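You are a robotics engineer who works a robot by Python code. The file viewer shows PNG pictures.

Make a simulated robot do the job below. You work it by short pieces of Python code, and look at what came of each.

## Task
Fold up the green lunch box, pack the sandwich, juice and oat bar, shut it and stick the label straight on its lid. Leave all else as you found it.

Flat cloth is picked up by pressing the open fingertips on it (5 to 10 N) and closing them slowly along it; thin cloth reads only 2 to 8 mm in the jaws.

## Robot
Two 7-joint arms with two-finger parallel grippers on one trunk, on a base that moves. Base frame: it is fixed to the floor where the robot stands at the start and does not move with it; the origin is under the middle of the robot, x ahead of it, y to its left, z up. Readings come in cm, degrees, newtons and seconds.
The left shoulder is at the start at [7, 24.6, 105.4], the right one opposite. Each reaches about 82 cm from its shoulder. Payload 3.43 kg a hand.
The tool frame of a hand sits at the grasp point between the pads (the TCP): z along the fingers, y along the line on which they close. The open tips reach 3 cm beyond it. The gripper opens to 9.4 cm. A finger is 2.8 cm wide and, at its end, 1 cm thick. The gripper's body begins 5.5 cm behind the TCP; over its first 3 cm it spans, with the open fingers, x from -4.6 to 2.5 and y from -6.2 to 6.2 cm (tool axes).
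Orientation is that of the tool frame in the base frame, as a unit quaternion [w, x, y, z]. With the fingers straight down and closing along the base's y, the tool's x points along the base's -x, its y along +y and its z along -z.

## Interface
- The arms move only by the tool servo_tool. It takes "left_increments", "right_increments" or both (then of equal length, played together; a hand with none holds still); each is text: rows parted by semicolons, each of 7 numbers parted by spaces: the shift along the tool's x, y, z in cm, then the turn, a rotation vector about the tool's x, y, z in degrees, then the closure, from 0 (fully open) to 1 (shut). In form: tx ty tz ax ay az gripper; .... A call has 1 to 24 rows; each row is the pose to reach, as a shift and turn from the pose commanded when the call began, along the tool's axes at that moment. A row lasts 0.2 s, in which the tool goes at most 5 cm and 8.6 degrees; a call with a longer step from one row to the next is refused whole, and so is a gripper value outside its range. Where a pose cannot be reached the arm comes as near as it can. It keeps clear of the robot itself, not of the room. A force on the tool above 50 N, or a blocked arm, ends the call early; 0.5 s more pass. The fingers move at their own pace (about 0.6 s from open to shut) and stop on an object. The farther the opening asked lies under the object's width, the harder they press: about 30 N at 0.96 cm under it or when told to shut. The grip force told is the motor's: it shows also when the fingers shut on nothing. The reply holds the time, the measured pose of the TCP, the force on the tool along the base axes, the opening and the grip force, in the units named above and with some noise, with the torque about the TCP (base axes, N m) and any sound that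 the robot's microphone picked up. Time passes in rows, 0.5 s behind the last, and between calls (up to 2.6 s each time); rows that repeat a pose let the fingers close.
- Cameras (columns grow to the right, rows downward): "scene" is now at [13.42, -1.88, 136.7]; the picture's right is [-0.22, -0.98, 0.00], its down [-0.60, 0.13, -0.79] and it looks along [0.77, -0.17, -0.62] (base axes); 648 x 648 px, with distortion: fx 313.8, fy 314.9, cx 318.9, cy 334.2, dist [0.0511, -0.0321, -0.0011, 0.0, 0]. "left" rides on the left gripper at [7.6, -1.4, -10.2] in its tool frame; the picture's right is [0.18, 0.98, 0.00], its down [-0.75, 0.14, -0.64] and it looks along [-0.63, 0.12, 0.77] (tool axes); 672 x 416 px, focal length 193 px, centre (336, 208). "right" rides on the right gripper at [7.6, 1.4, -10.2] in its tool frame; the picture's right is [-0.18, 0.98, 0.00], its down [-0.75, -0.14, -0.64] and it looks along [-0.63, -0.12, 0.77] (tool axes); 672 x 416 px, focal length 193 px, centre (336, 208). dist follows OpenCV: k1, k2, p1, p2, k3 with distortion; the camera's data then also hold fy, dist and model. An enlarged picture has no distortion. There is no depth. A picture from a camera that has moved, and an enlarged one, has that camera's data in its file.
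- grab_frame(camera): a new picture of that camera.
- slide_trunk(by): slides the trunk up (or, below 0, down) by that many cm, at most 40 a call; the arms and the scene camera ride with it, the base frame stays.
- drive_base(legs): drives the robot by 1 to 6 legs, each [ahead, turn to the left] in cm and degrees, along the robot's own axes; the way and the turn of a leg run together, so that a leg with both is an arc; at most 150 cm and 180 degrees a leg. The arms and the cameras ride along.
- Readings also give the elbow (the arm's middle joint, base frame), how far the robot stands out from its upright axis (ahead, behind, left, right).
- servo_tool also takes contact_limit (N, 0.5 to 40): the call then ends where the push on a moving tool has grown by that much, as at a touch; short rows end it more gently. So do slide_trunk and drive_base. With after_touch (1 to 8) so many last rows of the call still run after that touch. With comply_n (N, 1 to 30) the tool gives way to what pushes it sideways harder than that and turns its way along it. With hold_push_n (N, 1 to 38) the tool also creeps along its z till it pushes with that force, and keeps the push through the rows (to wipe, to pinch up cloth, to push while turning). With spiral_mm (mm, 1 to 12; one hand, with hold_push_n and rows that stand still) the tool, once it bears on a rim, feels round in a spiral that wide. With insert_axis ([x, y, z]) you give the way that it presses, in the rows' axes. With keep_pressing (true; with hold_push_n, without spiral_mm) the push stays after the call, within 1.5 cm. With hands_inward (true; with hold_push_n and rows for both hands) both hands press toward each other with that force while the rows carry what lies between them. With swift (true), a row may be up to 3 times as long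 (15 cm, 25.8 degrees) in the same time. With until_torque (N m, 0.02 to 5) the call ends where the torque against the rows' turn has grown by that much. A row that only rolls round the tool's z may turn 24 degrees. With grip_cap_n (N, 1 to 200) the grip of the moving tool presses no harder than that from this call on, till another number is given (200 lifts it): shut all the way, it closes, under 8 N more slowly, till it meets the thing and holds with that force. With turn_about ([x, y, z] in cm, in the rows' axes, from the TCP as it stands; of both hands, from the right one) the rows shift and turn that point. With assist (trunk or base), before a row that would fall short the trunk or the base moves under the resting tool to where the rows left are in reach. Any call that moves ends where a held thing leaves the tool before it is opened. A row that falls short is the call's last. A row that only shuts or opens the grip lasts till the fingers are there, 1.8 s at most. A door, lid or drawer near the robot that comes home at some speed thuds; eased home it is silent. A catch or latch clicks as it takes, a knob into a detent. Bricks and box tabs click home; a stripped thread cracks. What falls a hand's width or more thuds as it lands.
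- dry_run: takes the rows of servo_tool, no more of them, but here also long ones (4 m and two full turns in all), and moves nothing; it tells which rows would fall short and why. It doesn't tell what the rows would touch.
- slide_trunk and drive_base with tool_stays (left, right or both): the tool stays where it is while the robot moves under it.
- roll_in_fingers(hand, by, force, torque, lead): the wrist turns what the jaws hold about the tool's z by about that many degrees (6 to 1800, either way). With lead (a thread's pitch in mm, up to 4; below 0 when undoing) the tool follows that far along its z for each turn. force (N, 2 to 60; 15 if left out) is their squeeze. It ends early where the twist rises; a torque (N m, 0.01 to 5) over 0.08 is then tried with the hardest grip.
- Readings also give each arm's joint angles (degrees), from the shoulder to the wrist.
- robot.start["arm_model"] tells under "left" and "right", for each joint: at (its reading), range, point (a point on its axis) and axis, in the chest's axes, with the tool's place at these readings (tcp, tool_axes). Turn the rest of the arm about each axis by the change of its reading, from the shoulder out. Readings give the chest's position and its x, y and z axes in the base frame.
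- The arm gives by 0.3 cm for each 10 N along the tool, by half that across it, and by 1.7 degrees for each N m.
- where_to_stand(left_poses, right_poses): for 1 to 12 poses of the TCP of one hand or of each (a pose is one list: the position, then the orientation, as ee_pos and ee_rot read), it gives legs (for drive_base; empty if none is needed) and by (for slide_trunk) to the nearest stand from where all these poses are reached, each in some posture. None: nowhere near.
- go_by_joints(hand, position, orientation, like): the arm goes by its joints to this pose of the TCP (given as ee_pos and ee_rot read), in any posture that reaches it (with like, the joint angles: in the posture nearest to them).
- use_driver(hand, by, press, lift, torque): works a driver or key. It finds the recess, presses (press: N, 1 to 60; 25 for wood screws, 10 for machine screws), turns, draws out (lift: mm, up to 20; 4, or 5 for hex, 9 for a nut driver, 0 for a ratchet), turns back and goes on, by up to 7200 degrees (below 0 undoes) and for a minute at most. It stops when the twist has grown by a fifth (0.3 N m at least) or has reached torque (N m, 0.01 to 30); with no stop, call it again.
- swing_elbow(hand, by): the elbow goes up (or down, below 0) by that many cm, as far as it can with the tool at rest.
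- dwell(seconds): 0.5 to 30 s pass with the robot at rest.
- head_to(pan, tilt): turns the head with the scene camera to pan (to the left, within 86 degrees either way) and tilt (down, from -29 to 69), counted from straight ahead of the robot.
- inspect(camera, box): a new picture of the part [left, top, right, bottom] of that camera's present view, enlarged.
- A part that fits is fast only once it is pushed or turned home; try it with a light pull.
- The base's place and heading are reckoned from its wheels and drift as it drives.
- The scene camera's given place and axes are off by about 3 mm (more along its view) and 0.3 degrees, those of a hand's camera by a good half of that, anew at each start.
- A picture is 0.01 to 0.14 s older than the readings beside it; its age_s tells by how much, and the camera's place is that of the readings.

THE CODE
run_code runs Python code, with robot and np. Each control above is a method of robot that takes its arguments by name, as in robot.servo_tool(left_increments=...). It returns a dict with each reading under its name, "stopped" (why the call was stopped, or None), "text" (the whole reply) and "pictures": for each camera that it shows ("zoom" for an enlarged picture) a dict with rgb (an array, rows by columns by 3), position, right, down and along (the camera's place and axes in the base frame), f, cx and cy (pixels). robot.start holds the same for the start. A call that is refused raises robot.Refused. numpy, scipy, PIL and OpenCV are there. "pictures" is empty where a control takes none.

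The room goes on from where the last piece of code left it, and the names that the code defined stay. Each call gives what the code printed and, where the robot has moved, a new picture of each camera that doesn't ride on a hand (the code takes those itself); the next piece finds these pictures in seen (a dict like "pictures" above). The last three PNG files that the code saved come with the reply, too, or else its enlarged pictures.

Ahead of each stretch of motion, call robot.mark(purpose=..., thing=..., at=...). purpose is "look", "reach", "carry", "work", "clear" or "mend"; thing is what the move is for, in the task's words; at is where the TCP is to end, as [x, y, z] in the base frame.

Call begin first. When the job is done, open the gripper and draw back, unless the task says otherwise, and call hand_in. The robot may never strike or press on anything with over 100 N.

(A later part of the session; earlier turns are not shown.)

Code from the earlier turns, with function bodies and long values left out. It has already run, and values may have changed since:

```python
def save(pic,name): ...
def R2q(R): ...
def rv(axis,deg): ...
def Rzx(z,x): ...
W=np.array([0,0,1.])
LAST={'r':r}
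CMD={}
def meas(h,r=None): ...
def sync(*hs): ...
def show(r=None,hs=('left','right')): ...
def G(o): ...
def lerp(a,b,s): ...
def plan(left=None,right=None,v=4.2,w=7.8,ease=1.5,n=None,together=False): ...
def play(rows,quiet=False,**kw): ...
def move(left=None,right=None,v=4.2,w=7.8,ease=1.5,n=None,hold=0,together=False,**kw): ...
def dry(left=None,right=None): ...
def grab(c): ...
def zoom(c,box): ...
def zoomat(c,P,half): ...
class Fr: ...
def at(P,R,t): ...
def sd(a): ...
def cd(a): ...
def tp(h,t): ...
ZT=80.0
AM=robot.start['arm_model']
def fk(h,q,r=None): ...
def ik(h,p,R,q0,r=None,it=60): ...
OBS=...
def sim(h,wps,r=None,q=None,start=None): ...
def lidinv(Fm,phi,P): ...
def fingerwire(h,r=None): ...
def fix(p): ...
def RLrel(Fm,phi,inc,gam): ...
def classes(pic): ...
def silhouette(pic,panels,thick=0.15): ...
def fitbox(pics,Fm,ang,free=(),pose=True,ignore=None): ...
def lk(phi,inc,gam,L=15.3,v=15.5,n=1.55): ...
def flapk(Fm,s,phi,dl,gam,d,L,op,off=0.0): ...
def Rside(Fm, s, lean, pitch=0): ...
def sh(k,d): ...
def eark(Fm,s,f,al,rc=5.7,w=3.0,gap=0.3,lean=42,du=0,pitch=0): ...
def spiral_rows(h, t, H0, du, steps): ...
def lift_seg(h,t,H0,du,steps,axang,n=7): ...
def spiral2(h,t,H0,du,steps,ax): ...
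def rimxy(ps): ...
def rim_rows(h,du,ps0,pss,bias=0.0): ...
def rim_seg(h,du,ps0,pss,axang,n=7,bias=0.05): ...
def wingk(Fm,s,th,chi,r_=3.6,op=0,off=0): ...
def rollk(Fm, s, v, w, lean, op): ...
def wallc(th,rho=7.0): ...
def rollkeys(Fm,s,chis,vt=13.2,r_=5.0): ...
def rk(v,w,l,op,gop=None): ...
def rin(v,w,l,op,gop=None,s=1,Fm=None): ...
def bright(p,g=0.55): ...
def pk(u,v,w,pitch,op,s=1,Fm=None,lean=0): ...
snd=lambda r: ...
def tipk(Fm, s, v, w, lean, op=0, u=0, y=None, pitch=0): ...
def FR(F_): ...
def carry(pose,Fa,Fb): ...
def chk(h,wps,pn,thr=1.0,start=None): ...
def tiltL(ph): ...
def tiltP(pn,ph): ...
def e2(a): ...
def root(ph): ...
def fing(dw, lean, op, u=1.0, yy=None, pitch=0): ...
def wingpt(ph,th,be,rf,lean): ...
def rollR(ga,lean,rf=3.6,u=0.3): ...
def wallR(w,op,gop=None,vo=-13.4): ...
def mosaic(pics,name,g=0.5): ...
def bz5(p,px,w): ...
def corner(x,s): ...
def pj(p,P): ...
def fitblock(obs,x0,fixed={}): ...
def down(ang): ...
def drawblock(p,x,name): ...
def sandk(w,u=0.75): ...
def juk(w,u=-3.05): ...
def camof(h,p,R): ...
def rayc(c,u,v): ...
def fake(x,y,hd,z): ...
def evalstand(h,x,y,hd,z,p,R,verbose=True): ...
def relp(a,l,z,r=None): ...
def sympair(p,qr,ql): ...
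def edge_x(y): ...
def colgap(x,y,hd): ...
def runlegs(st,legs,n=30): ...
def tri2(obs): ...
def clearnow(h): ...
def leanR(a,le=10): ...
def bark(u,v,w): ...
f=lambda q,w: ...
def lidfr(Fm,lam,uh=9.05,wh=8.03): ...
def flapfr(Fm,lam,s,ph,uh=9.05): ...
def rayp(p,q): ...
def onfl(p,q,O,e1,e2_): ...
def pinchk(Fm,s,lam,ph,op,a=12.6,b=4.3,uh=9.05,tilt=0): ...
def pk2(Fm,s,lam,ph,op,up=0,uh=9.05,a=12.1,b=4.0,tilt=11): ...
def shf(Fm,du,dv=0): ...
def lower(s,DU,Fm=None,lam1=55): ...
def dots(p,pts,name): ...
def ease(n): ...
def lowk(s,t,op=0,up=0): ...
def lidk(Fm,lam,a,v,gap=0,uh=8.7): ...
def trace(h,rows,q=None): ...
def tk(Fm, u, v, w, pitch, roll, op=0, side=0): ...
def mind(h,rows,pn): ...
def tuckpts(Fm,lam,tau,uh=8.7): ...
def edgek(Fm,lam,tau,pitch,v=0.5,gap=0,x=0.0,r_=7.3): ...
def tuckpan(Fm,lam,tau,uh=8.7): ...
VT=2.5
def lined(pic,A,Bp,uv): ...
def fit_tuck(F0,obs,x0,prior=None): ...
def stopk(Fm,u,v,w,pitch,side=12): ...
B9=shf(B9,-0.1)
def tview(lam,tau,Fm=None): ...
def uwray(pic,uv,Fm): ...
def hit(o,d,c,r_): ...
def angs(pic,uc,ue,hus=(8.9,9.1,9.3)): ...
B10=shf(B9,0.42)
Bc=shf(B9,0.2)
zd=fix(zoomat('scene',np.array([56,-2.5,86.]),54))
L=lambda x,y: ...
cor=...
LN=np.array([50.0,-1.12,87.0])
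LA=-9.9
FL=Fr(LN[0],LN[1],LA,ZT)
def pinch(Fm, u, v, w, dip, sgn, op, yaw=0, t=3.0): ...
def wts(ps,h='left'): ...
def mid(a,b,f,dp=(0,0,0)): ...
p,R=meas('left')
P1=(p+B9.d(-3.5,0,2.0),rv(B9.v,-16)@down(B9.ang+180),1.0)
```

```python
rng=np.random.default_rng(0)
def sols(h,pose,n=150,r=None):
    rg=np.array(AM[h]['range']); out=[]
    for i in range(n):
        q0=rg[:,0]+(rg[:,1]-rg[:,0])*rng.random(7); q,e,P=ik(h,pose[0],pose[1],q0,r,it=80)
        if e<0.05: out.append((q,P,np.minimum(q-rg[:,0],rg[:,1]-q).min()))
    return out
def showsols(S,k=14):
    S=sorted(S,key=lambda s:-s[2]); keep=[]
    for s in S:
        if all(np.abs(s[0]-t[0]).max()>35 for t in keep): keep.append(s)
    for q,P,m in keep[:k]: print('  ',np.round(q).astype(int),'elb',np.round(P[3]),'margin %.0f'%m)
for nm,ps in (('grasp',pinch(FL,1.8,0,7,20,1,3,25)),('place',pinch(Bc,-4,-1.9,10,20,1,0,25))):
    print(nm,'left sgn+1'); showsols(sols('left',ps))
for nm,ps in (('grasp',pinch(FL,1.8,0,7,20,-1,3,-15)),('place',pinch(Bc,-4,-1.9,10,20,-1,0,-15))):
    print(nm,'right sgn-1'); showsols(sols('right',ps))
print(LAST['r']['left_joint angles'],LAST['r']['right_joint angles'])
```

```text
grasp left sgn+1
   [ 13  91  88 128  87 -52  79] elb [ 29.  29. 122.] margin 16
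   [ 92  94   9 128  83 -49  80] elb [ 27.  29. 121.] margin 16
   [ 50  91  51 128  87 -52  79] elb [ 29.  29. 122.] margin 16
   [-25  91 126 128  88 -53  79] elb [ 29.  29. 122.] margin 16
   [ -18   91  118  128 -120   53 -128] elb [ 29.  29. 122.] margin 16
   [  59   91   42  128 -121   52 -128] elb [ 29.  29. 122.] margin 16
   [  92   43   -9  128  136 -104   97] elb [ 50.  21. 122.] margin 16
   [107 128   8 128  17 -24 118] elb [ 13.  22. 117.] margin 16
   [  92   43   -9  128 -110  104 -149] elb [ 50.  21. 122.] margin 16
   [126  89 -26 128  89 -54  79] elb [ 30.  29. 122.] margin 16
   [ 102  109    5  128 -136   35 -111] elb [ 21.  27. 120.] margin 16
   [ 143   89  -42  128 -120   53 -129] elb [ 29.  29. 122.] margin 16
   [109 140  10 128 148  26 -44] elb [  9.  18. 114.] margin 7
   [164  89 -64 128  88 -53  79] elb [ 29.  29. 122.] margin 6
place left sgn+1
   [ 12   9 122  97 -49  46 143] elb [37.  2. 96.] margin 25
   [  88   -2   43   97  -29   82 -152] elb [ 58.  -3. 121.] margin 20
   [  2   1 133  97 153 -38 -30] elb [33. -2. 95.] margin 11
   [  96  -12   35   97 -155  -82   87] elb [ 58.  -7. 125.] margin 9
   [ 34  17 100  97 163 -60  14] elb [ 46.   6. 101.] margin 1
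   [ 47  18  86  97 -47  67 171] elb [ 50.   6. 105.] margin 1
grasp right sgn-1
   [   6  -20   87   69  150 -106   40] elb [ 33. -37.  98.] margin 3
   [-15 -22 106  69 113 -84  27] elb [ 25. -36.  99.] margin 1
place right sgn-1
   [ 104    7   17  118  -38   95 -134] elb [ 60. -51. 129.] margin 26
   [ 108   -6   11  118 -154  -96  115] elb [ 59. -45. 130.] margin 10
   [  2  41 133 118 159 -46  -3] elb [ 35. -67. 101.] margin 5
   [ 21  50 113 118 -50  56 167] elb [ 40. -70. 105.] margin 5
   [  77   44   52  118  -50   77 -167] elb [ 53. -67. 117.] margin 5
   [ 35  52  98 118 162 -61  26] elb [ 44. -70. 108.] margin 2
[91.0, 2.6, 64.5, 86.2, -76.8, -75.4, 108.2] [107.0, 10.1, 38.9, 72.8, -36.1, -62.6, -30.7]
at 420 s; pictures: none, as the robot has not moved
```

```python
p,R=meas('left')
P1=(p+B9.d(-5,1.5,5.0),rv(B9.v,-20)@down(B9.ang+180),G(1.5))
q1,e,_=ik('left',P1[0],P1[1],LAST['r']['left_joint angles']); print('q1',np.round(q1))
for yaw in (15,25):
  a=pinch(FL,-2.5,0.9,8.6,20,-1,3,yaw); b=pinch(FL,1.8,0,7,20,-1,3,yaw); c=pinch(FL,3,0,13,20,-1,0,yaw); d=pinch(Bc,-4,-1.9,15,20,-1,0,yaw); e_=pinch(Bc,-4,-1.9,10,20,-1,0,yaw)
  for seed in ([92,43,-9,128,-110,104,31],[85,60,10,130,-110,85,40]):
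    qa,er,P=ik('left',a[0],a[1],seed); print('yaw',yaw,'qa',np.round(qa),'err',round(er,2),'elb',np.round(P[3]))
    for f in np.linspace(0,1,9):
        pp,RR,pts,_=fk('left',q1+(qa-q1)*f); print('    tip',np.round(pp+3*RR[:,2],1),'z',np.round(RR[:,2],2),'cam',np.round(pp+RR@[7.6,-1.4,-10.2]),'wr',np.round(pts[5]),'elb',np.round(pts[3]))
    if yaw==25: sim('left',[b,c,mid(c,d,0.5,(0,0,2)),d,e_],q=qa,start=a)
```

```text
q1 [103.   6.  63. 108. -85. -78. 129.]
yaw 15 qa [  89.   55.  -11.  134. -114.  109.   18.] err 0.0 elb [ 45.  24. 121.]
    tip [ 65.7 -28.7  93.1] z [ 0.34  0.01 -0.94] cam [ 54. -30. 103.] wr [ 58. -29. 114.] elb [ 58.   1. 129.]
    tip [ 61.9 -26.4  87. ] z [ 0.13 -0.15 -0.98] cam [ 53. -26.  99.] wr [ 59. -23. 109.] elb [ 58.   4. 128.]
    tip [ 57.6 -24.6  83.2] z [-0.03 -0.35 -0.94] cam [ 50. -21.  96.] wr [ 58. -17. 104.] elb [ 58.   8. 127.]
    tip [ 53.7 -23.1  81.8] z [-0.11 -0.56 -0.82] cam [ 48. -17.  94.] wr [ 56. -11. 100.] elb [ 56.  11. 126.]
    tip [ 50.9 -21.4  82.3] z [-0.07 -0.75 -0.66] cam [ 45. -13.  93.] wr [52. -5. 97.] elb [ 55.  14. 124.]
    tip [ 49.6 -18.8  84. ] z [ 0.09 -0.87 -0.48] cam [ 41. -10.  93.] wr [48.  0. 95.] elb [ 53.  17. 123.]
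    tip [ 49.5 -14.6  86.1] z [ 0.35 -0.87 -0.35] cam [38. -7. 93.] wr [42.  4. 94.] elb [ 51.  20. 122.]
    tip [49.4 -8.2 87.7] z [ 0.63 -0.71 -0.3 ] cam [36. -4. 94.] wr [35.  8. 94.] elb [ 48.  22. 122.]
    tip [47.7  0.2 88.6] z [ 0.85 -0.41 -0.33] cam [34. -1. 95.] wr [29.  9. 96.] elb [ 45.  24. 121.]
yaw 15 qa [  99.   73.  -14.  134. -114.   86.   26.] err 0.0 elb [ 37.  28. 123.]
    tip [ 65.7 -28.7  93.1] z [ 0.34  0.01 -0.94] cam [ 54. -30. 103.] wr [ 58. -29. 114.] elb [ 58.   1. 129.]
    tip [ 64.  -24.2  87.6] z [ 0.17 -0.11 -0.98] cam [ 54. -24.  99.] wr [ 60. -22. 109.] elb [ 58.   5. 129.]
    tip [ 61.3 -20.4  83.7] z [ 0.04 -0.27 -0.96] cam [ 53. -19.  97.] wr [ 60. -14. 105.] elb [ 57.  10. 128.]
    tip [ 58.1 -17.4  81.7] z [-0.02 -0.46 -0.89] cam [ 51. -13.  95.] wr [ 58.  -7. 101.] elb [ 55.  14. 127.]
    tip [ 55.1 -15.   81.5] z [ 0.02 -0.64 -0.77] cam [48. -9. 93.] wr [55. -1. 98.] elb [ 52.  18. 126.]
    tip [ 52.8 -12.7  82.6] z [ 0.16 -0.77 -0.62] cam [44. -6. 93.] wr [49.  4. 96.] elb [ 49.  21. 125.]
    tip [51.3 -9.6 84.6] z [ 0.39 -0.79 -0.47] cam [40. -3. 93.] wr [43.  8. 95.] elb [ 45.  24. 124.]
    tip [49.9 -5.4 86.8] z [ 0.64 -0.67 -0.37] cam [37. -2. 94.] wr [36.  9. 95.] elb [ 41.  26. 123.]
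    tip [47.7  0.2 88.6] z [ 0.85 -0.41 -0.33] cam [34. -1. 95.] wr [29.  9. 96.] elb [ 37.  28. 123.]
yaw 25 qa [  94.   49.  -17.  131. -119.  107.   27.] err 0.0 elb [ 48.  23. 123.]
    tip [ 65.7 -28.7  93.1] z [ 0.34  0.01 -0.94] cam [ 54. -30. 103.] wr [ 58. -29. 114.] elb [ 58.   1. 129.]
    tip [ 62.5 -26.1  86.9] z [ 0.15 -0.13 -0.98] cam [ 53. -26.  99.] wr [ 59. -23. 108.] elb [ 58.   4. 128.]
    tip [ 58.6 -23.8  82.8] z [-0.01 -0.31 -0.95] cam [ 51. -21.  96.] wr [ 59. -17. 104.] elb [ 58.   7. 127.]
    tip [ 54.8 -21.8  80.9] z [-0.09 -0.51 -0.85] cam [ 49. -16.  94.] wr [ 57. -10. 100.] elb [ 57.  10. 126.]
    tip [ 51.7 -19.6  80.9] z [-0.09 -0.7  -0.71] cam [ 45. -12.  92.] wr [54. -4. 97.] elb [ 56.  13. 125.]
    tip [ 49.8 -16.9  82.5] z [ 0.03 -0.84 -0.55] cam [42. -8. 92.] wr [49.  1. 95.] elb [ 54.  15. 125.]
    tip [ 49.  -13.   84.7] z [ 0.25 -0.88 -0.41] cam [39. -5. 93.] wr [43.  6. 94.] elb [ 52.  18. 124.]
    tip [48.7 -7.4 86.9] z [ 0.52 -0.79 -0.32] cam [36. -2. 94.] wr [37. 10. 94.] elb [ 50.  20. 123.]
    tip [47.7  0.2 88.6] z [ 0.77 -0.56 -0.31] cam [34.  1. 95.] wr [31. 13. 95.] elb [ 48.  23. 123.]
left p [49.47  0.26 87.93] err 0.00 q [  92   43   -9  128 -110  104   31] elb [ 49.8   20.58 122.33] wr [34.91 10.95 93.82] (np.float64(13.7), 'hand', 'disp1')
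left p [50.66  0.05 93.93] err 0.00 q [ 109   39  -20  139 -110  105   33] elb [ 50.6   19.38 128.85] wr [36.09 10.74 99.82] (np.float64(14.0), 'hand', 'disp1')
left p [ 61.59 -16.59  96.93] err 0.00 q [106  22  23 138 -57  95  28] elb [ 56.16  10.58 129.3 ] wr [ 46.03  -7.41 102.82] (np.float64(10.4), 'hand', 'disp1')
left p [ 72.52 -33.23  95.93] err 0.00 q [ 94   1  48 104 -25  82  24] elb [ 58.71  -1.   124.47] wr [ 56.12 -25.65 101.82] (np.float64(13.7), 'hand', 'disp1')
left p [ 72.52 -33.23  90.93] err 0.00 q [ 87  -2  44  97 -30  82  27] elb [ 58.43  -2.28 120.82] wr [ 56.12 -25.65  96.82] (np.float64(19.0), 'fore', 'disp1')
yaw 25 qa [ 105.   67.  -20.  131. -121.   85.   37.] err 0.0 elb [ 40.  27. 124.]
    tip [ 65.7 -28.7  93.1] z [ 0.34  0.01 -0.94] cam [ 54. -30. 103.] wr [ 58. -29. 114.] elb [ 58.   1. 129.]
    tip [ 64.7 -23.9  87.7] z [ 0.2  -0.09 -0.98] cam [ 55. -24.  99.] wr [ 60. -22. 109.] elb [ 58.   5. 129.]
    tip [ 62.6 -19.6  83.7] z [ 0.08 -0.23 -0.97] cam [ 54. -18.  96.] wr [ 61. -15. 105.] elb [ 57.   9. 129.]
    tip [ 59.7 -16.   81.3] z [ 0.02 -0.41 -0.91] cam [ 52. -13.  94.] wr [ 59.  -7. 101.] elb [ 55.  13. 128.]
    tip [ 56.6 -13.1  80.7] z [ 0.03 -0.58 -0.81] cam [49. -8. 93.] wr [56. -0. 99.] elb [ 53.  17. 127.]
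    tip [ 53.8 -10.5  81.6] z [ 0.12 -0.73 -0.68] cam [45. -4. 92.] wr [51.  5. 97.] elb [ 50.  20. 127.]
    tip [51.6 -7.8 83.6] z [ 0.3  -0.79 -0.53] cam [41. -1. 93.] wr [45. 10. 95.] elb [ 47.  23. 126.]
    tip [49.8 -4.4 86.2] z [ 0.54 -0.74 -0.4 ] cam [37.  0. 94.] wr [38. 12. 95.] elb [ 44.  25. 125.]
    tip [47.7  0.2 88.6] z [ 0.77 -0.56 -0.31] cam [34.  1. 95.] wr [31. 13. 95.] elb [ 40.  27. 124.]
left p [49.47  0.26 87.93] err 0.00 q [  98   67   -6  128 -113   77   40] elb [ 39.99  26.86 122.95] wr [34.91 10.95 93.82] (np.float64(13.7), 'hand', 'disp1')
left p [50.66  0.05 93.93] err 0.00 q [ 121   58  -25  139 -110   81   40] elb [ 42.34  25.4  129.38] wr [36.09 10.74 99.82] (np.float64(14.0), 'hand', 'disp1')
left p [ 61.59 -16.59  96.93] err 0.01 q [ 93  43  35 138 -59  81  15] elb [ 51.53  18.81 123.06] wr [ 46.03  -7.41 102.82] (np.float64(10.4), 'hand', 'disp1')
left p [ 72.52 -33.23  95.93] err 0.00 q [ 83  10  58 104 -31  81  11] elb [ 58.07   3.   119.21] wr [ 56.12 -25.65 101.82] (np.float64(13.7), 'hand', 'disp1')
left p [ 72.52 -33.23  90.93] err 0.00 q [ 77   7  55  97 -36  79  16] elb [ 57.44   1.8  116.11] wr [ 56.12 -25.65  96.82] (np.float64(17.8), 'fore', 'disp1')
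at 420 s; pictures: none, as the robot has not moved
```

```python
p,R=meas('left')
P1a=(p+B9.d(-1.6,0,1.0),rv(B9.v,-11)@down(B9.ang+180),1.0)
P1=(p+B9.d(-6.0,3.0,7.0),rv(B9.v,-14)@down(B9.ang+180),G(1.5))
robot.mark(purpose='clear',thing='front wall of the lunch box',at=[float(x) for x in P1[0]])
r=move(left=[P1a,P1],right=[lidk(Bc,76,7.5,-2),lidk(Bc,81,7.5,-2)],v=2.2,together=True); print(snd(r)); sync('left')
wr=[lidk(Bc,l,7.5,-2) for l in (86,91,96)]
robot.mark(purpose='work',thing='lid of the lunch box, press it shut',at=[float(x) for x in wr[-1][0]])
r=move(right=wr,v=0.25,contact_limit=20); print(snd(r)); print(B9.inv(tp('right',[0,0,3])))
tview(90,90,Bc)
```

```text
t 423.0 stopped: None ["left joints allow a turn about the tool's z of: [300.0, -50.0]", "right joints allow a turn about the tool's z of: [230.0, -160.0]"]
  left p [ 63.69 -27.16  97.59] F [-1.2 -0.3 -0.1] M [-0.03 -0.01  0.02] open 1.68 gf 0.1 elb [ 57.98   3.14 130.04] q [103  10  65 110 -77 -78 124]
  right p [ 81.31 -34.25  92.57] F [-1.   0.9  3.4] M [0.01 0.06 0.  ] open 0.0 gf 16.9 elb [ 60.33 -51.55 130.5 ] q [106  10  39  72 -36 -62 -31]
[]
t 425.1 stopped: None ["right joints allow a turn about the tool's z of: [240.0, -150.0]"]
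  right p [ 81.16 -34.22  90.88] F [-0.7  1.4 11.2] M [0.01 0.02 0.04] open 0.0 gf 17.7 elb [ 59.92 -51.52 129.46] q [104   9  38  71 -38 -60 -32]
[]
[ 2.26 -1.86  7.88]
at 425 s; pictures: scene, zl.png, zs.png, zr.png
```

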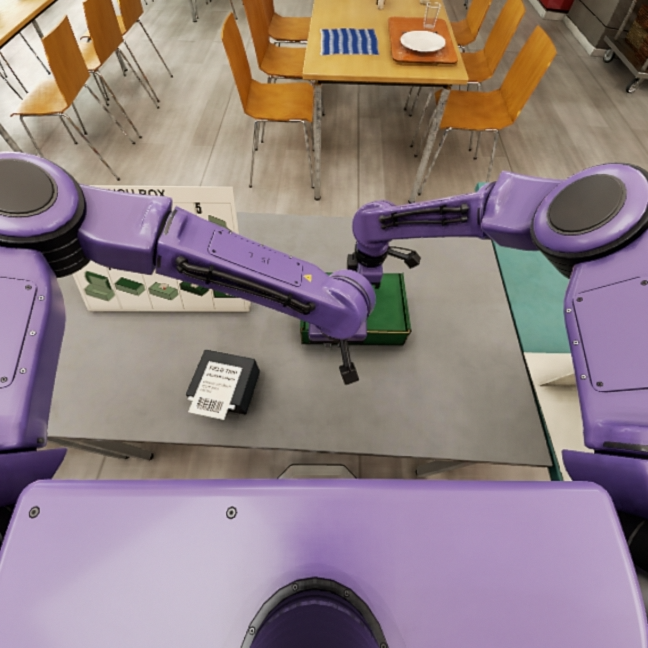

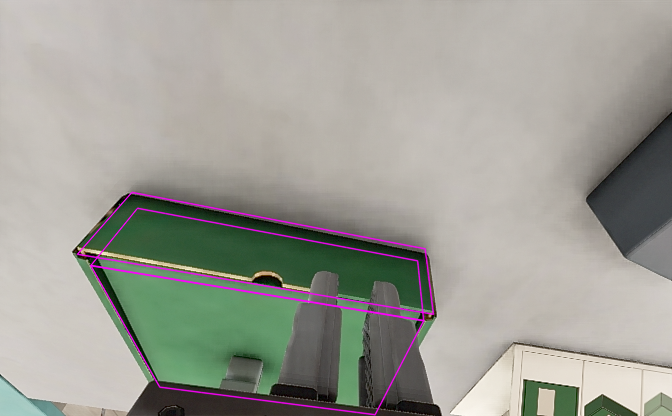

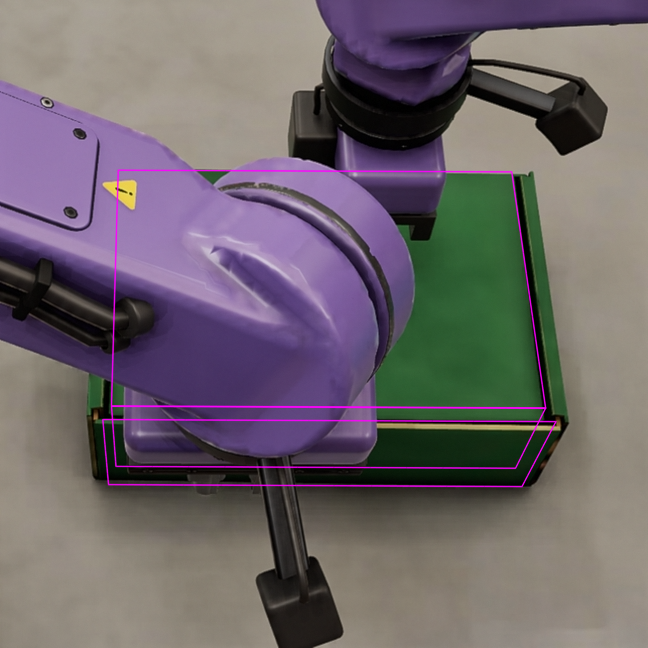

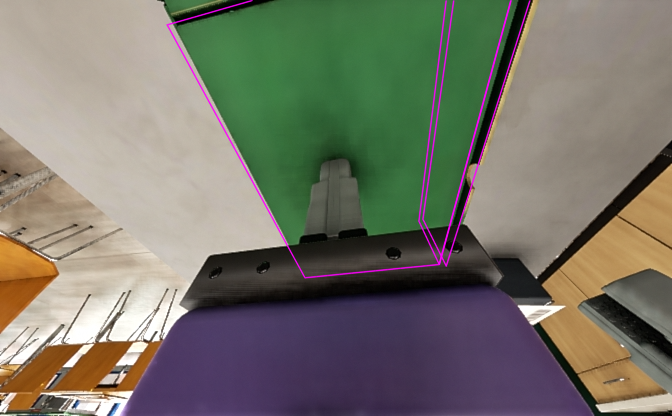

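```python
p,R=CMD['right']
r=play({'right':[(p-W*d,R,1.0) for d in (0.1,0.2,0.3,0.3,0.3)]}); print(snd(r)); print(B9.inv(tp('right',[0,0,3])))
R_=CMD['right'][1]; RW=(at(Bc(4.0,-2.5,13.5),R_,[0,0,3]),R_,1.0)
robot.mark(purpose='clear',thing='lid of the lunch box',at=[float(x) for x in RW[0]])
r=move(right=[(p+W*1.5,R,1.0),RW],v=1.5); print(snd(r))
tview(90,90,Bc)
```

```text
!! off right 0.84 0.3
t 426.2 stopped: None ["right joints allow a turn about the tool's z of: [240.0, -150.0]"]
  right p [ 81.15 -34.22  90.87] F [-2.1 -0.9 17. ] M [-0.04  0.04  0.05] open 0.0 gf 17.5 elb [ 60.14 -51.37 129.44] q [104   9  38  71 -38 -60 -32]
[]
[ 2.26 -1.86  7.87]
t 428.0 stopped: None ["right joints allow a turn about the tool's z of: [240.0, -160.0]"]
  right p [ 83.05 -34.83  96.4 ] F [-0.3  0.5  0.3] M [-0.02 -0.01  0.01] open 0.0 gf 17.1 elb [ 59.38 -52.09 131.63] q [109  11  41  70 -33 -68 -32]
[]
at 428 s; pictures: scene, zl.png, zs.png, zr.png
```

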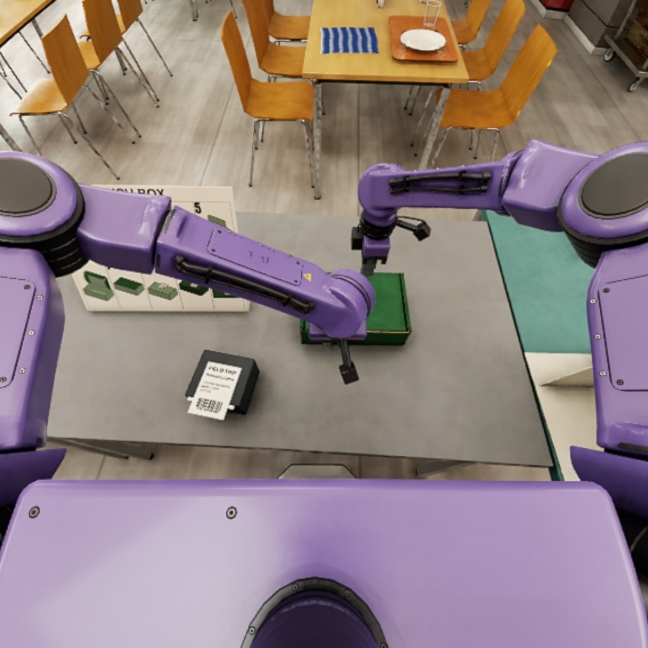

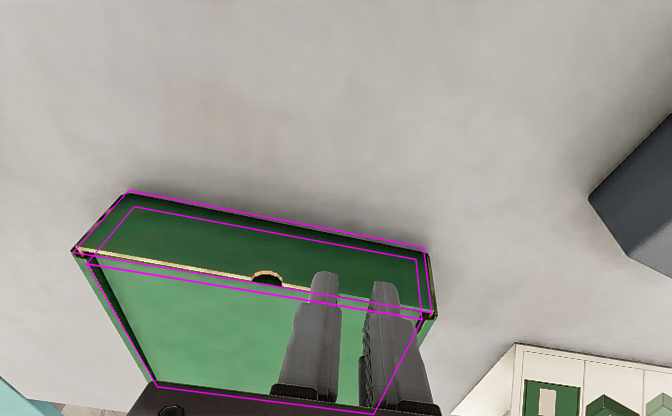

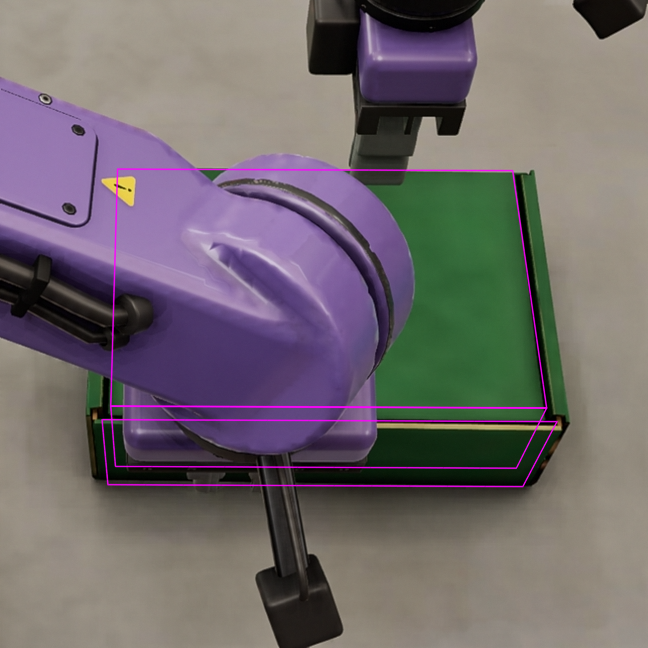

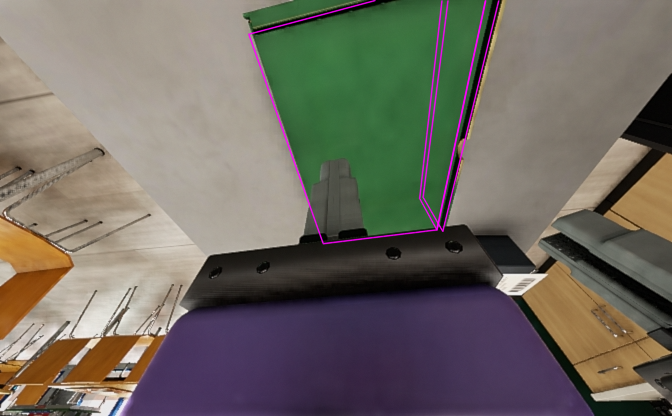

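```python
q1=np.array(LAST['r']['left_joint angles']); print(q1)
def jpath(q1,qa,verbose=False):
    zmin=99; out=[]
    for f in np.linspace(0,1,11):
        pp,RR,pts,_=fk('left',q1+(qa-q1)*f)
        Cn=np.array([pp+RR@np.array(t) for t in ([0,1.5,3],[0,-1.5,3],[2.5,6.2,-5.5],[2.5,-6.2,-5.5],[-4.6,6.2,-5.5],[-4.6,-6.2,-5.5],[9.5,-1.4,-8.5])])
        out.append((pp+3*RR[:,2],RR[:,2],Cn[:,2].min(),pts[5],pts[3]))
        if verbose: print('    tip',np.round(out[-1][0],1),'z',np.round(RR[:,2],2),'low %.1f'%out[-1][2],'wr',np.round(pts[5]),'elb',np.round(pts[3]))
    return out
for P,ang,dip in (((60,-17,96),-45,28),((58,-14,95),-45,25),((60,-20,96),-55,30)):
    R_=Rzx(np.array([cd(ang)*cd(dip),sd(ang)*cd(dip),-sd(dip)]),np.array([sd(ang),-cd(ang),0])); M=(at(np.array(P,float),R_,[0,0,3]),R_,G(2.5))
    qa,er,Pp=ik('left',M[0],M[1],[110,25,25,130,-70,65,40]); print(P,'qa',np.round(qa),'err',round(er,2)); jpath(q1,qa,True)
```

```text
[103.6  10.3  64.8 110.  -77.2 -78.4 123.8]
(60, -17, 96) qa [119.  30.  14. 143. -57.  68.  28.] err 2.04
    tip [ 64.5 -27.2  94.5] z [ 0.24  0.01 -0.97] low 94.5 wr [ 59. -27. 116.] elb [ 58.   3. 130.]
    tip [ 60.7 -27.1  92.1] z [ 0.08 -0.1  -0.99] low 91.9 wr [ 59. -25. 114.] elb [ 58.   4. 131.]
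    tip [ 57.3 -27.3  90.7] z [-0.05 -0.22 -0.97] low 90.3 wr [ 58. -22. 112.] elb [ 58.   5. 131.]
    tip [ 54.6 -27.6  90.2] z [-0.13 -0.36 -0.92] low 89.6 wr [ 58. -20. 110.] elb [ 57.   6. 132.]
    tip [ 53.  -28.   90.4] z [-0.17 -0.5  -0.85] low 89.7 wr [ 57. -17. 109.] elb [ 57.   8. 132.]
    tip [ 52.5 -28.2  91.2] z [-0.14 -0.63 -0.76] low 90.3 wr [ 56. -14. 108.] elb [ 56.   9. 132.]
    tip [ 53.2 -27.9  92.3] z [-0.05 -0.73 -0.68] low 91.2 wr [ 54. -12. 107.] elb [ 56.  10. 133.]
    tip [ 54.8 -26.8  93.4] z [ 0.09 -0.8  -0.6 ] low 92.2 wr [ 53.  -9. 106.] elb [ 55.  11. 133.]
    tip [ 57.2 -24.6  94.4] z [ 0.27 -0.8  -0.53] low 93.2 wr [ 51.  -7. 106.] elb [ 55.  12. 134.]
    tip [ 59.7 -21.1  95.2] z [ 0.47 -0.74 -0.48] low 93.7 wr [ 49.  -5. 106.] elb [ 54.  13. 134.]
    tip [ 61.8 -16.3  95.9] z [ 0.65 -0.61 -0.46] low 94.2 wr [ 48.  -3. 106.] elb [ 53.  14. 134.]
(58, -14, 95) qa [116.  37.   5. 143. -72.  71.  27.] err 2.06
    tip [ 64.5 -27.2  94.5] z [ 0.24  0.01 -0.97] low 94.5 wr [ 59. -27. 116.] elb [ 58.   3. 130.]
    tip [ 61.2 -26.5  91.6] z [ 0.1  -0.1  -0.99] low 91.5 wr [ 59. -24. 113.] elb [ 58.   5. 130.]
    tip [ 58.2 -26.   89.7] z [-0.02 -0.22 -0.98] low 89.4 wr [ 59. -21. 111.] elb [ 58.   6. 131.]
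    tip [ 55.7 -25.8  88.7] z [-0.11 -0.35 -0.93] low 88.2 wr [ 58. -18. 109.] elb [ 57.   8. 131.]
    tip [ 53.9 -25.6  88.6] z [-0.14 -0.49 -0.86] low 87.9 wr [ 57. -15. 108.] elb [ 57.   9. 131.]
    tip [ 53.1 -25.4  89.2] z [-0.12 -0.63 -0.77] low 88.3 wr [ 56. -12. 106.] elb [ 56.  11. 131.]
    tip [ 53.4 -24.8  90.2] z [-0.03 -0.74 -0.68] low 89.1 wr [ 54.  -9. 105.] elb [ 55.  12. 132.]
    tip [ 54.5 -23.5  91.4] z [ 0.11 -0.8  -0.59] low 90.2 wr [ 52.  -6. 104.] elb [ 54.  13. 132.]
    tip [ 56.2 -21.2  92.6] z [ 0.28 -0.81 -0.51] low 91.3 wr [ 50.  -3. 104.] elb [ 54.  15. 132.]
    tip [ 58.1 -17.7  93.7] z [ 0.48 -0.75 -0.45] low 91.9 wr [ 48.  -1. 104.] elb [ 53.  16. 132.]
    tip [ 59.7 -13.1  94.6] z [ 0.66 -0.62 -0.42] low 92.4 wr [ 45.   1. 104.] elb [ 52.  17. 132.]
(60, -20, 96) qa [122.  25.  16. 142. -57.  57.  37.] err 0.0
    tip [ 64.5 -27.2  94.5] z [ 0.24  0.01 -0.97] low 94.5 wr [ 59. -27. 116.] elb [ 58.   3. 130.]
    tip [ 60.9 -27.2  92.3] z [ 0.1  -0.09 -0.99] low 92.2 wr [ 59. -25. 114.] elb [ 58.   4. 131.]
    tip [ 57.6 -27.2  90.9] z [-0.02 -0.19 -0.98] low 90.6 wr [ 58. -23. 112.] elb [ 58.   5. 131.]
    tip [ 54.9 -27.4  90.3] z [-0.12 -0.31 -0.94] low 89.8 wr [ 57. -21. 111.] elb [ 57.   6. 132.]
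    tip [ 53.  -27.7  90.4] z [-0.16 -0.43 -0.89] low 89.7 wr [ 57. -18. 110.] elb [ 57.   6. 133.]
    tip [ 52.1 -27.9  90.9] z [-0.16 -0.56 -0.81] low 90.1 wr [ 56. -16. 109.] elb [ 56.   7. 133.]
    tip [ 52.3 -27.8  91.8] z [-0.11 -0.67 -0.74] low 90.9 wr [ 55. -13. 108.] elb [ 56.   8. 134.]
    tip [ 53.3 -27.2  92.9] z [-0.01 -0.75 -0.66] low 91.8 wr [ 53. -11. 108.] elb [ 55.   9. 134.]
    tip [ 55.2 -25.9  94. ] z [ 0.14 -0.79 -0.6 ] low 92.8 wr [ 52.  -9. 107.] elb [ 55.  10. 135.]
    tip [ 57.6 -23.5  95. ] z [ 0.31 -0.78 -0.54] low 93.8 wr [ 51.  -6. 107.] elb [ 54.  11. 136.]
    tip [ 60. -20.  96.] z [ 0.5  -0.71 -0.5 ] low 94.7 wr [ 49.  -4. 107.] elb [ 54.  12. 136.]
at 428 s; pictures: none, as the robot has not moved
```

```python
def hk(P,ang,dip,op):
    R_=Rzx(np.array([cd(ang)*cd(dip),sd(ang)*cd(dip),-sd(dip)]),np.array([sd(ang),-cd(ang),0])); return (at(np.array(P,float),R_,[0,0,3]),R_,G(op))
M=hk((61,-19,93),-48,20,1.5)
for seed in ([110,25,25,130,-70,65,40],[100,45,15,134,-70,65,25]):
    qa,er,Pp=ik('left',M[0],M[1],seed); print('qa',np.round(qa),'err',round(er,2)); jpath(q1,qa,True)
    a=pinch(FL,-2.5,0.9,8.6,20,-1,3,22); b=pinch(FL,1.8,0,7,20,-1,3,22)
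    sim('left',[hk((52,-8,91.5),-42,19,2.5),a,b],q=qa,start=M)
```

```text
qa [104.  30.  18. 135. -71.  74.  28.] err 0.0
    tip [ 64.5 -27.2  94.5] z [ 0.24  0.01 -0.97] low 94.5 wr [ 59. -27. 116.] elb [ 58.   3. 130.]
    tip [ 60.9 -27.7  91.7] z [ 0.08 -0.12 -0.99] low 91.5 wr [ 59. -25. 113.] elb [ 58.   4. 130.]
    tip [ 57.6 -28.4  89.9] z [-0.04 -0.26 -0.96] low 89.5 wr [ 59. -23. 111.] elb [ 58.   5. 130.]
    tip [ 55.  -29.2  89.1] z [-0.13 -0.41 -0.9 ] low 88.5 wr [ 58. -20. 109.] elb [ 58.   6. 129.]
    tip [ 53.3 -29.9  89.1] z [-0.16 -0.55 -0.82] low 88.3 wr [ 57. -18. 107.] elb [ 57.   7. 129.]
    tip [ 52.7 -30.3  89.7] z [-0.14 -0.69 -0.71] low 88.7 wr [ 56. -15. 105.] elb [ 57.   9. 129.]
    tip [ 53.2 -30.2  90.6] z [-0.06 -0.79 -0.6 ] low 89.4 wr [ 54. -13. 104.] elb [ 57.  10. 129.]
    tip [ 54.6 -29.1  91.5] z [ 0.08 -0.86 -0.51] low 89.9 wr [ 53. -10. 103.] elb [ 56.  11. 129.]
    tip [ 56.6 -27.   92.3] z [ 0.25 -0.87 -0.43] low 89.9 wr [ 51.  -8. 102.] elb [ 56.  12. 128.]
    tip [ 58.9 -23.7  92.8] z [ 0.44 -0.82 -0.37] low 89.9 wr [ 49.  -6. 101.] elb [ 55.  13. 128.]
    tip [ 61. -19.  93.] z [ 0.63 -0.7  -0.34] low 90.1 wr [ 47.  -4. 101.] elb [ 55.  14. 128.]
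left p [49.89 -6.1  92.48] err 0.00 q [ 102   48   -7  140 -102   86   21] elb [ 48.44  21.98 125.64] wr [36.54  5.92 98.66] (np.float64(8.4), 'hand', 'disp1')
left p [45.31  1.75 89.55] err 0.00 q [  96   59  -16  131 -118   97   29] elb [ 43.43  25.33 123.23] wr [30.22 11.61 95.58] (np.float64(12.5), 'hand', 'disp1')
left p [49.39  0.13 87.95] err 0.00 q [  93   55   -6  129 -109   93   32] elb [ 45.33  24.16 122.34] wr [34.31  9.98 93.98] (np.float64(13.6), 'hand', 'disp1')
qa [100.  40.  23. 135. -70.  65.  24.] err 0.01
    tip [ 64.5 -27.2  94.5] z [ 0.24  0.01 -0.97] low 94.5 wr [ 59. -27. 116.] elb [ 58.   3. 130.]
    tip [ 61.2 -27.4  91.8] z [ 0.09 -0.12 -0.99] low 91.6 wr [ 59. -25. 114.] elb [ 58.   5. 130.]
    tip [ 58.2 -27.9  90.2] z [-0.04 -0.26 -0.96] low 89.8 wr [ 59. -22. 111.] elb [ 58.   6. 129.]
    tip [ 55.8 -28.6  89.5] z [-0.12 -0.41 -0.9 ] low 88.8 wr [ 59. -20. 109.] elb [ 57.   8. 129.]
    tip [ 54.3 -29.3  89.5] z [-0.15 -0.56 -0.81] low 88.7 wr [ 58. -17. 107.] elb [ 57.   9. 128.]
    tip [ 53.7 -29.6  90.2] z [-0.13 -0.69 -0.71] low 89.1 wr [ 57. -14. 106.] elb [ 56.  11. 128.]
    tip [ 54.2 -29.5  91.1] z [-0.04 -0.8  -0.6 ] low 89.9 wr [ 55. -12. 104.] elb [ 56.  12. 127.]
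    tip [ 55.5 -28.5  92. ] z [ 0.09 -0.86 -0.5 ] low 90.3 wr [ 53. -10. 103.] elb [ 55.  14. 127.]
    tip [ 57.3 -26.5  92.7] z [ 0.26 -0.87 -0.42] low 90.2 wr [ 52.  -7. 102.] elb [ 54.  15. 127.]
    tip [ 59.3 -23.4  93.1] z [ 0.45 -0.82 -0.36] low 90.2 wr [ 49.  -5. 101.] elb [ 53.  17. 126.]
    tip [ 61. -19.  93.] z [ 0.63 -0.7  -0.34] low 90.1 wr [ 47.  -4. 101.] elb [ 52.  18. 126.]
left p [49.89 -6.1  92.48] err 0.00 q [ 105   61   -6  140 -103   72   24] elb [ 43.08  25.53 125.12] wr [36.54  5.92 98.66] (np.float64(8.4), 'hand', 'disp1')
left p [45.31  1.75 89.55] err 0.00 q [ 103   69  -19  131 -119   85   34] elb [ 38.83  27.29 123.99] wr [30.22 11.61 95.58] (np.float64(12.5), 'hand', 'disp1')
left p [49.39  0.13 87.95] err 0.00 q [  95   70   -3  129 -111   76   37] elb [ 38.81  27.23 122.44] wr [34.31  9.98 93.98] (np.float64(13.6), 'hand', 'disp1')
at 428 s; pictures: none, as the robot has not moved
```

```python
robot.mark(purpose='reach',thing='label on the dispenser',at=[float(x) for x in pinch(FL,1.8,0,7,20,-1,3,22)[0]])
r=robot.go_by_joints(hand='left',position=[float(x) for x in M[0]],orientation=[float(x) for x in R2q(M[1])],like=[float(x) for x in qa]); LAST['r']=r; sync('left'); show(r,('left',)); print(snd(r))
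a=pinch(FL,-2.5,0.9,8.6,20,-1,3,22); b=pinch(FL,1.8,0,7,20,-1,3,22); m1=hk((52,-8,91.5),-42,19,2.5); c=pinch(FL,3,0,13,20,-1,0,22)
dry(left=[m1,a,b,c])
pl3=grab('left'); save(pl3,'zl.png')
```

```text
t 432.1 stopped: None []
  left p [ 59.17 -16.87  93.98] F [1.1 0.1 0.1] M [ 0.02 -0.01 -0.01] open 1.5 gf 0.1 elb [ 52.41  18.1  125.73] q [101  39  22 135 -70  65  24]
[]
every row is in reach
at 432 s; pictures: scene, zl.png
```

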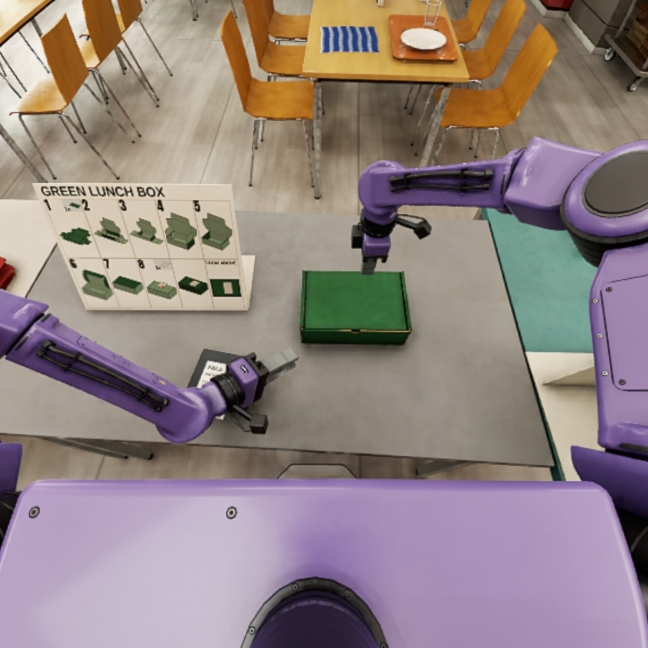

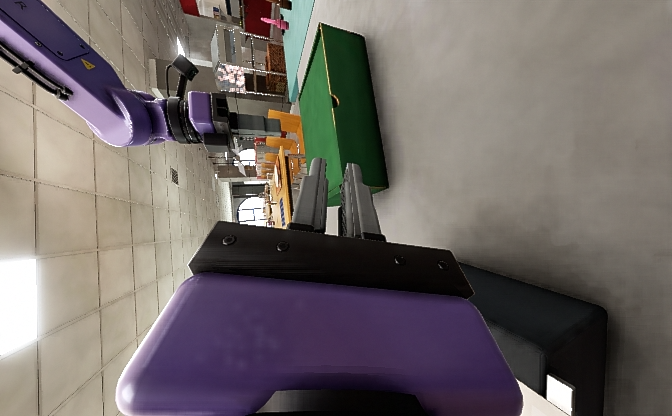

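```python
zb=fix(zoomat('scene',Bc(0,0,6),62)); save(zb,'zs.png')
m1=hk((52,-10,92.0),-43,19,2.5); m2=hk((47.8,-2.5,90.6),-36,19,3); a=pinch(FL,-2.0,0.7,8.4,20,-1,3,22)
d_=dry(left=[m1,m2,a])
if 'every row' in d_['text']:
    r=move(left=[m1,m2,a],v=2.5); print(snd(r))
pl3=grab('left'); save(pl3,'zl.png')
zl=zoom('left',[230,60,460,202]); save(zl,'zr.png')
```

```text
every row is in reach
t 435.0 stopped: None ["left joints allow a turn about the tool's z of: [210.0, -170.0]"]
  left p [45.7  1.5 89.2] F [-0.3  0.  -0.3] M [0.02 0.01 0.01] open 2.93 gf 0.1 elb [ 39.53  26.85 123.6 ] q [ 102   67  -17  132 -118   86   33]
[]
at 435 s; pictures: scene, zs.png, zl.png, zr.png
```

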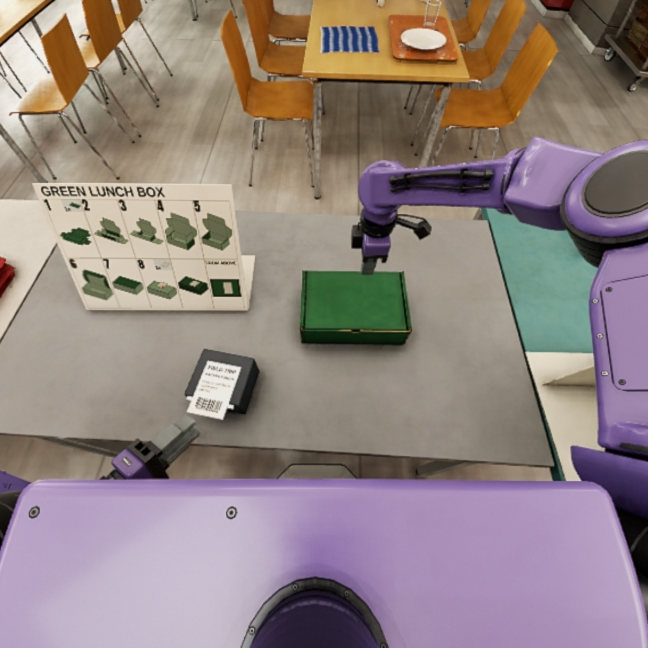

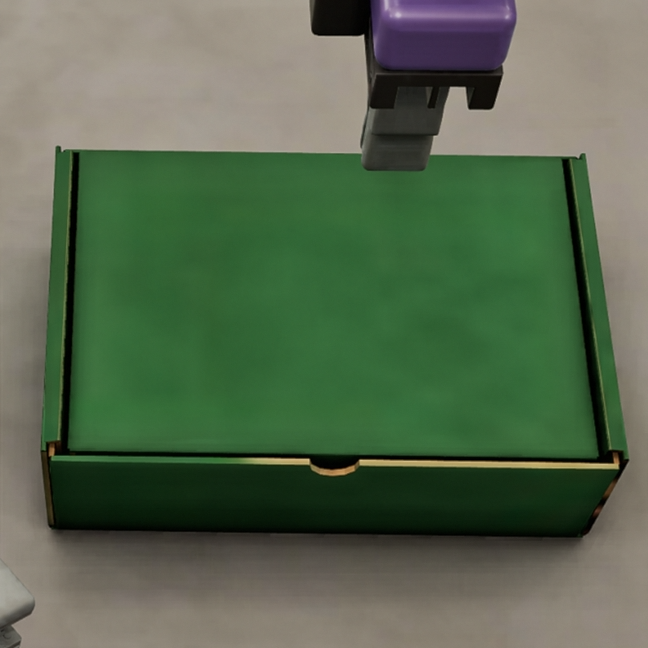

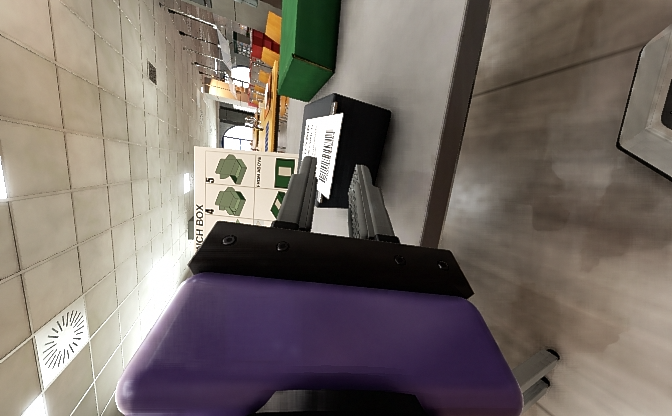

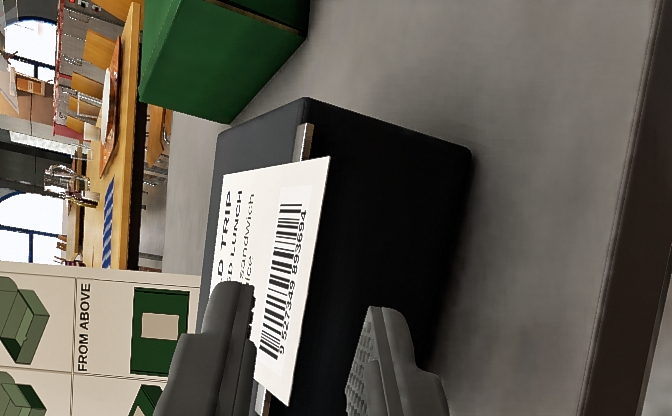

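```python
zd2=fix(zoomat('scene',np.array([54,-1,87.]),54)); save(zd2,'zs.png')
for k,b in (('nearR',(330,156)),('nearL',(289,405)),('farR',(224,174)),('barR',(310,123))):
    P=tri2([(zd,cor[k][0]),(zl,b)]); print(k,np.round(P,2),np.round(FL.inv(P),2),np.round(pj(zd,P)-cor[k][0],1),np.round(pj(zl,P)-b,1))
p,R=meas('left')
dots(zl,[p+R@np.array([x,y,3]) for x in (-1.1,1.1) for y in (-1.465,1.465)],'zl.png')
z2=zoom('left',[290,130,390,192]); dots(z2,[p+R@np.array([x,y,3]) for x in (-1.1,1.1) for y in (-1.465,1.465)],'zr.png')
```

```text
nearR [49.14 -5.18 87.81] [-0.15 -4.15  7.81] [-2.  -1.1] [ 1.6 -2.6]
nearL [50.41  2.14 87.87] [-0.16  3.28  7.87] [3.7 0.9] [-2.   3.5]
farR [60.52 -7.19 87.72] [11.41 -4.18  7.72] [-0.2 -0. ] [ 0.  -0.2]
barR [51.43 -6.8  87.53] [ 2.38 -5.35  7.53] [-2.4 -1.5] [ 1.8 -3. ]
at 435 s; pictures: zs.png, zl.png, zr.png
```

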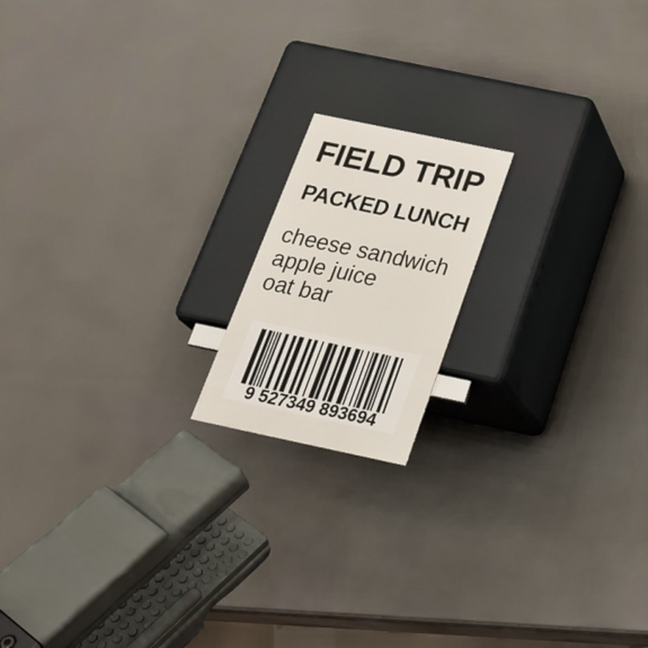

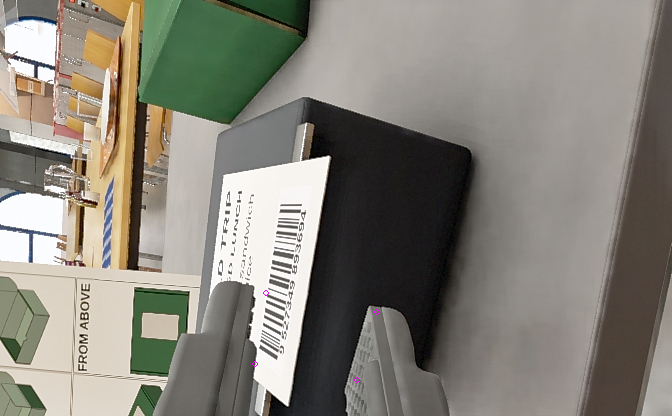

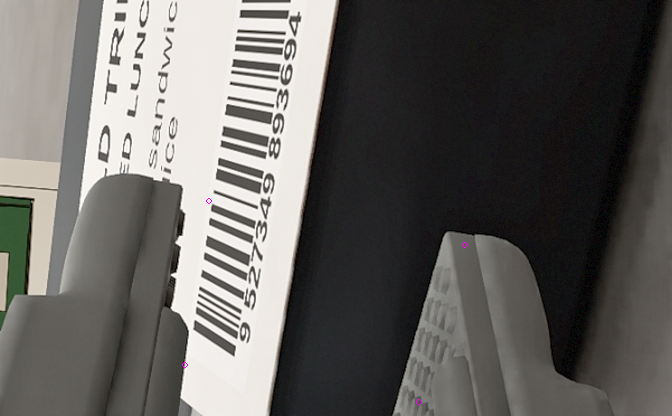

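```python
b=pinch(FL,1.55,-0.6,7.8,20,-1,2.9,22)
robot.mark(purpose='reach',thing='label on the dispenser',at=[float(x) for x in b[0]])
rows=plan(left=[b],v=0.8)['left']
rows+=[(b[0],b[1],G(o)) for o in (2.2,1.5,0.9,0.4,0.0,0.0)]
r=play({'left':rows},grip_cap_n=15); print(snd(r))
save(zoom('left',[230,60,460,202]),'zl.png'); save(fix(zoomat('scene',np.array([54,-1,87.]),54)),'zs.png')
```

```text
t 441.5 stopped: None ["left joints allow a turn about the tool's z of: [210.0, -150.0]"]
  left p [49.11 -0.61 88.81] F [1.1 0.5 1. ] M [ 0.01 -0.33 -0.03] open 0.38 gf 15.0 elb [ 39.97  26.46 122.51] q [  97   67   -6  132 -110   82   33]
[]
at 442 s; pictures: scene, zl.png, zs.png
```

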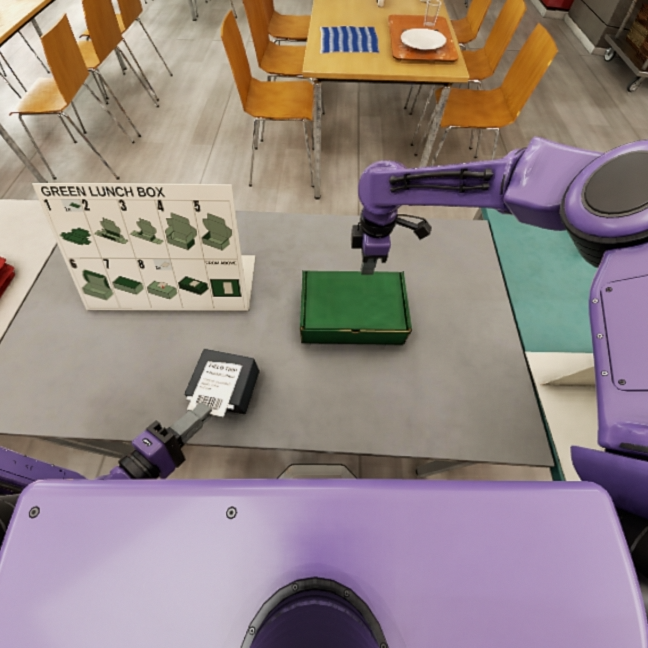

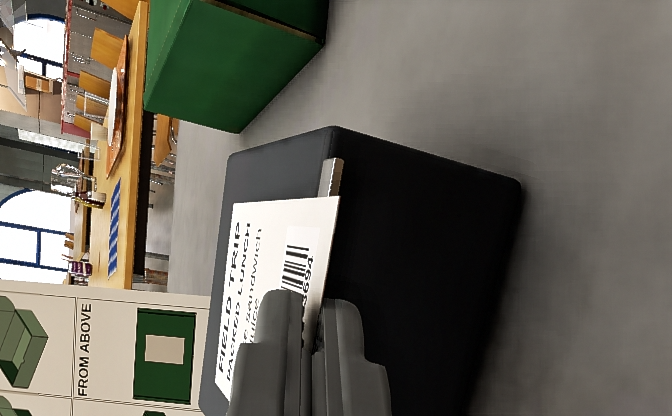

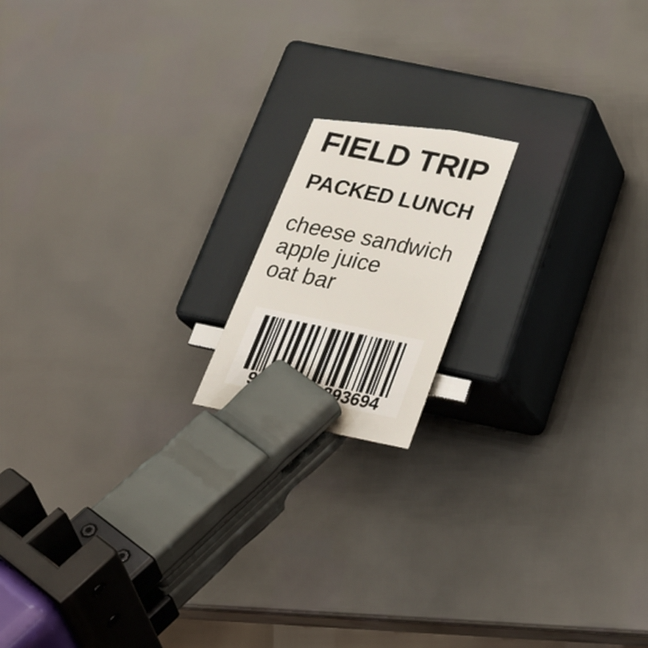

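```python
c1=pinch(FL,1.5,-0.6,9.5,17,-1,0,22); c2=pinch(FL,1.0,-0.8,13.0,14,-1,0,22)
robot.mark(purpose='carry',thing='label, off the dispenser',at=[float(x) for x in c2[0]])
r=move(left=[c1,c2],v=0.5,contact_limit=7); print(snd(r))
save(zoom('left',[230,60,460,202]),'zl.png'); save(fix(zoomat('scene',np.array([54,-1,89.]),54)),'zs.png')
```

```text
t 444.5 stopped: None ["left joints allow a turn about the tool's z of: [210.0, -180.0]"]
  left p [48.16 -0.49 93.67] F [ 0.1 -0.4 -0.7] M [ 0.03  0.02 -0.04] open 0.0 gf 28.3 elb [ 40.65  26.51 125.72] q [ 111   64  -21  138 -117   89   28]
[]
at 444 s; pictures: scene, zl.png, zs.png
```

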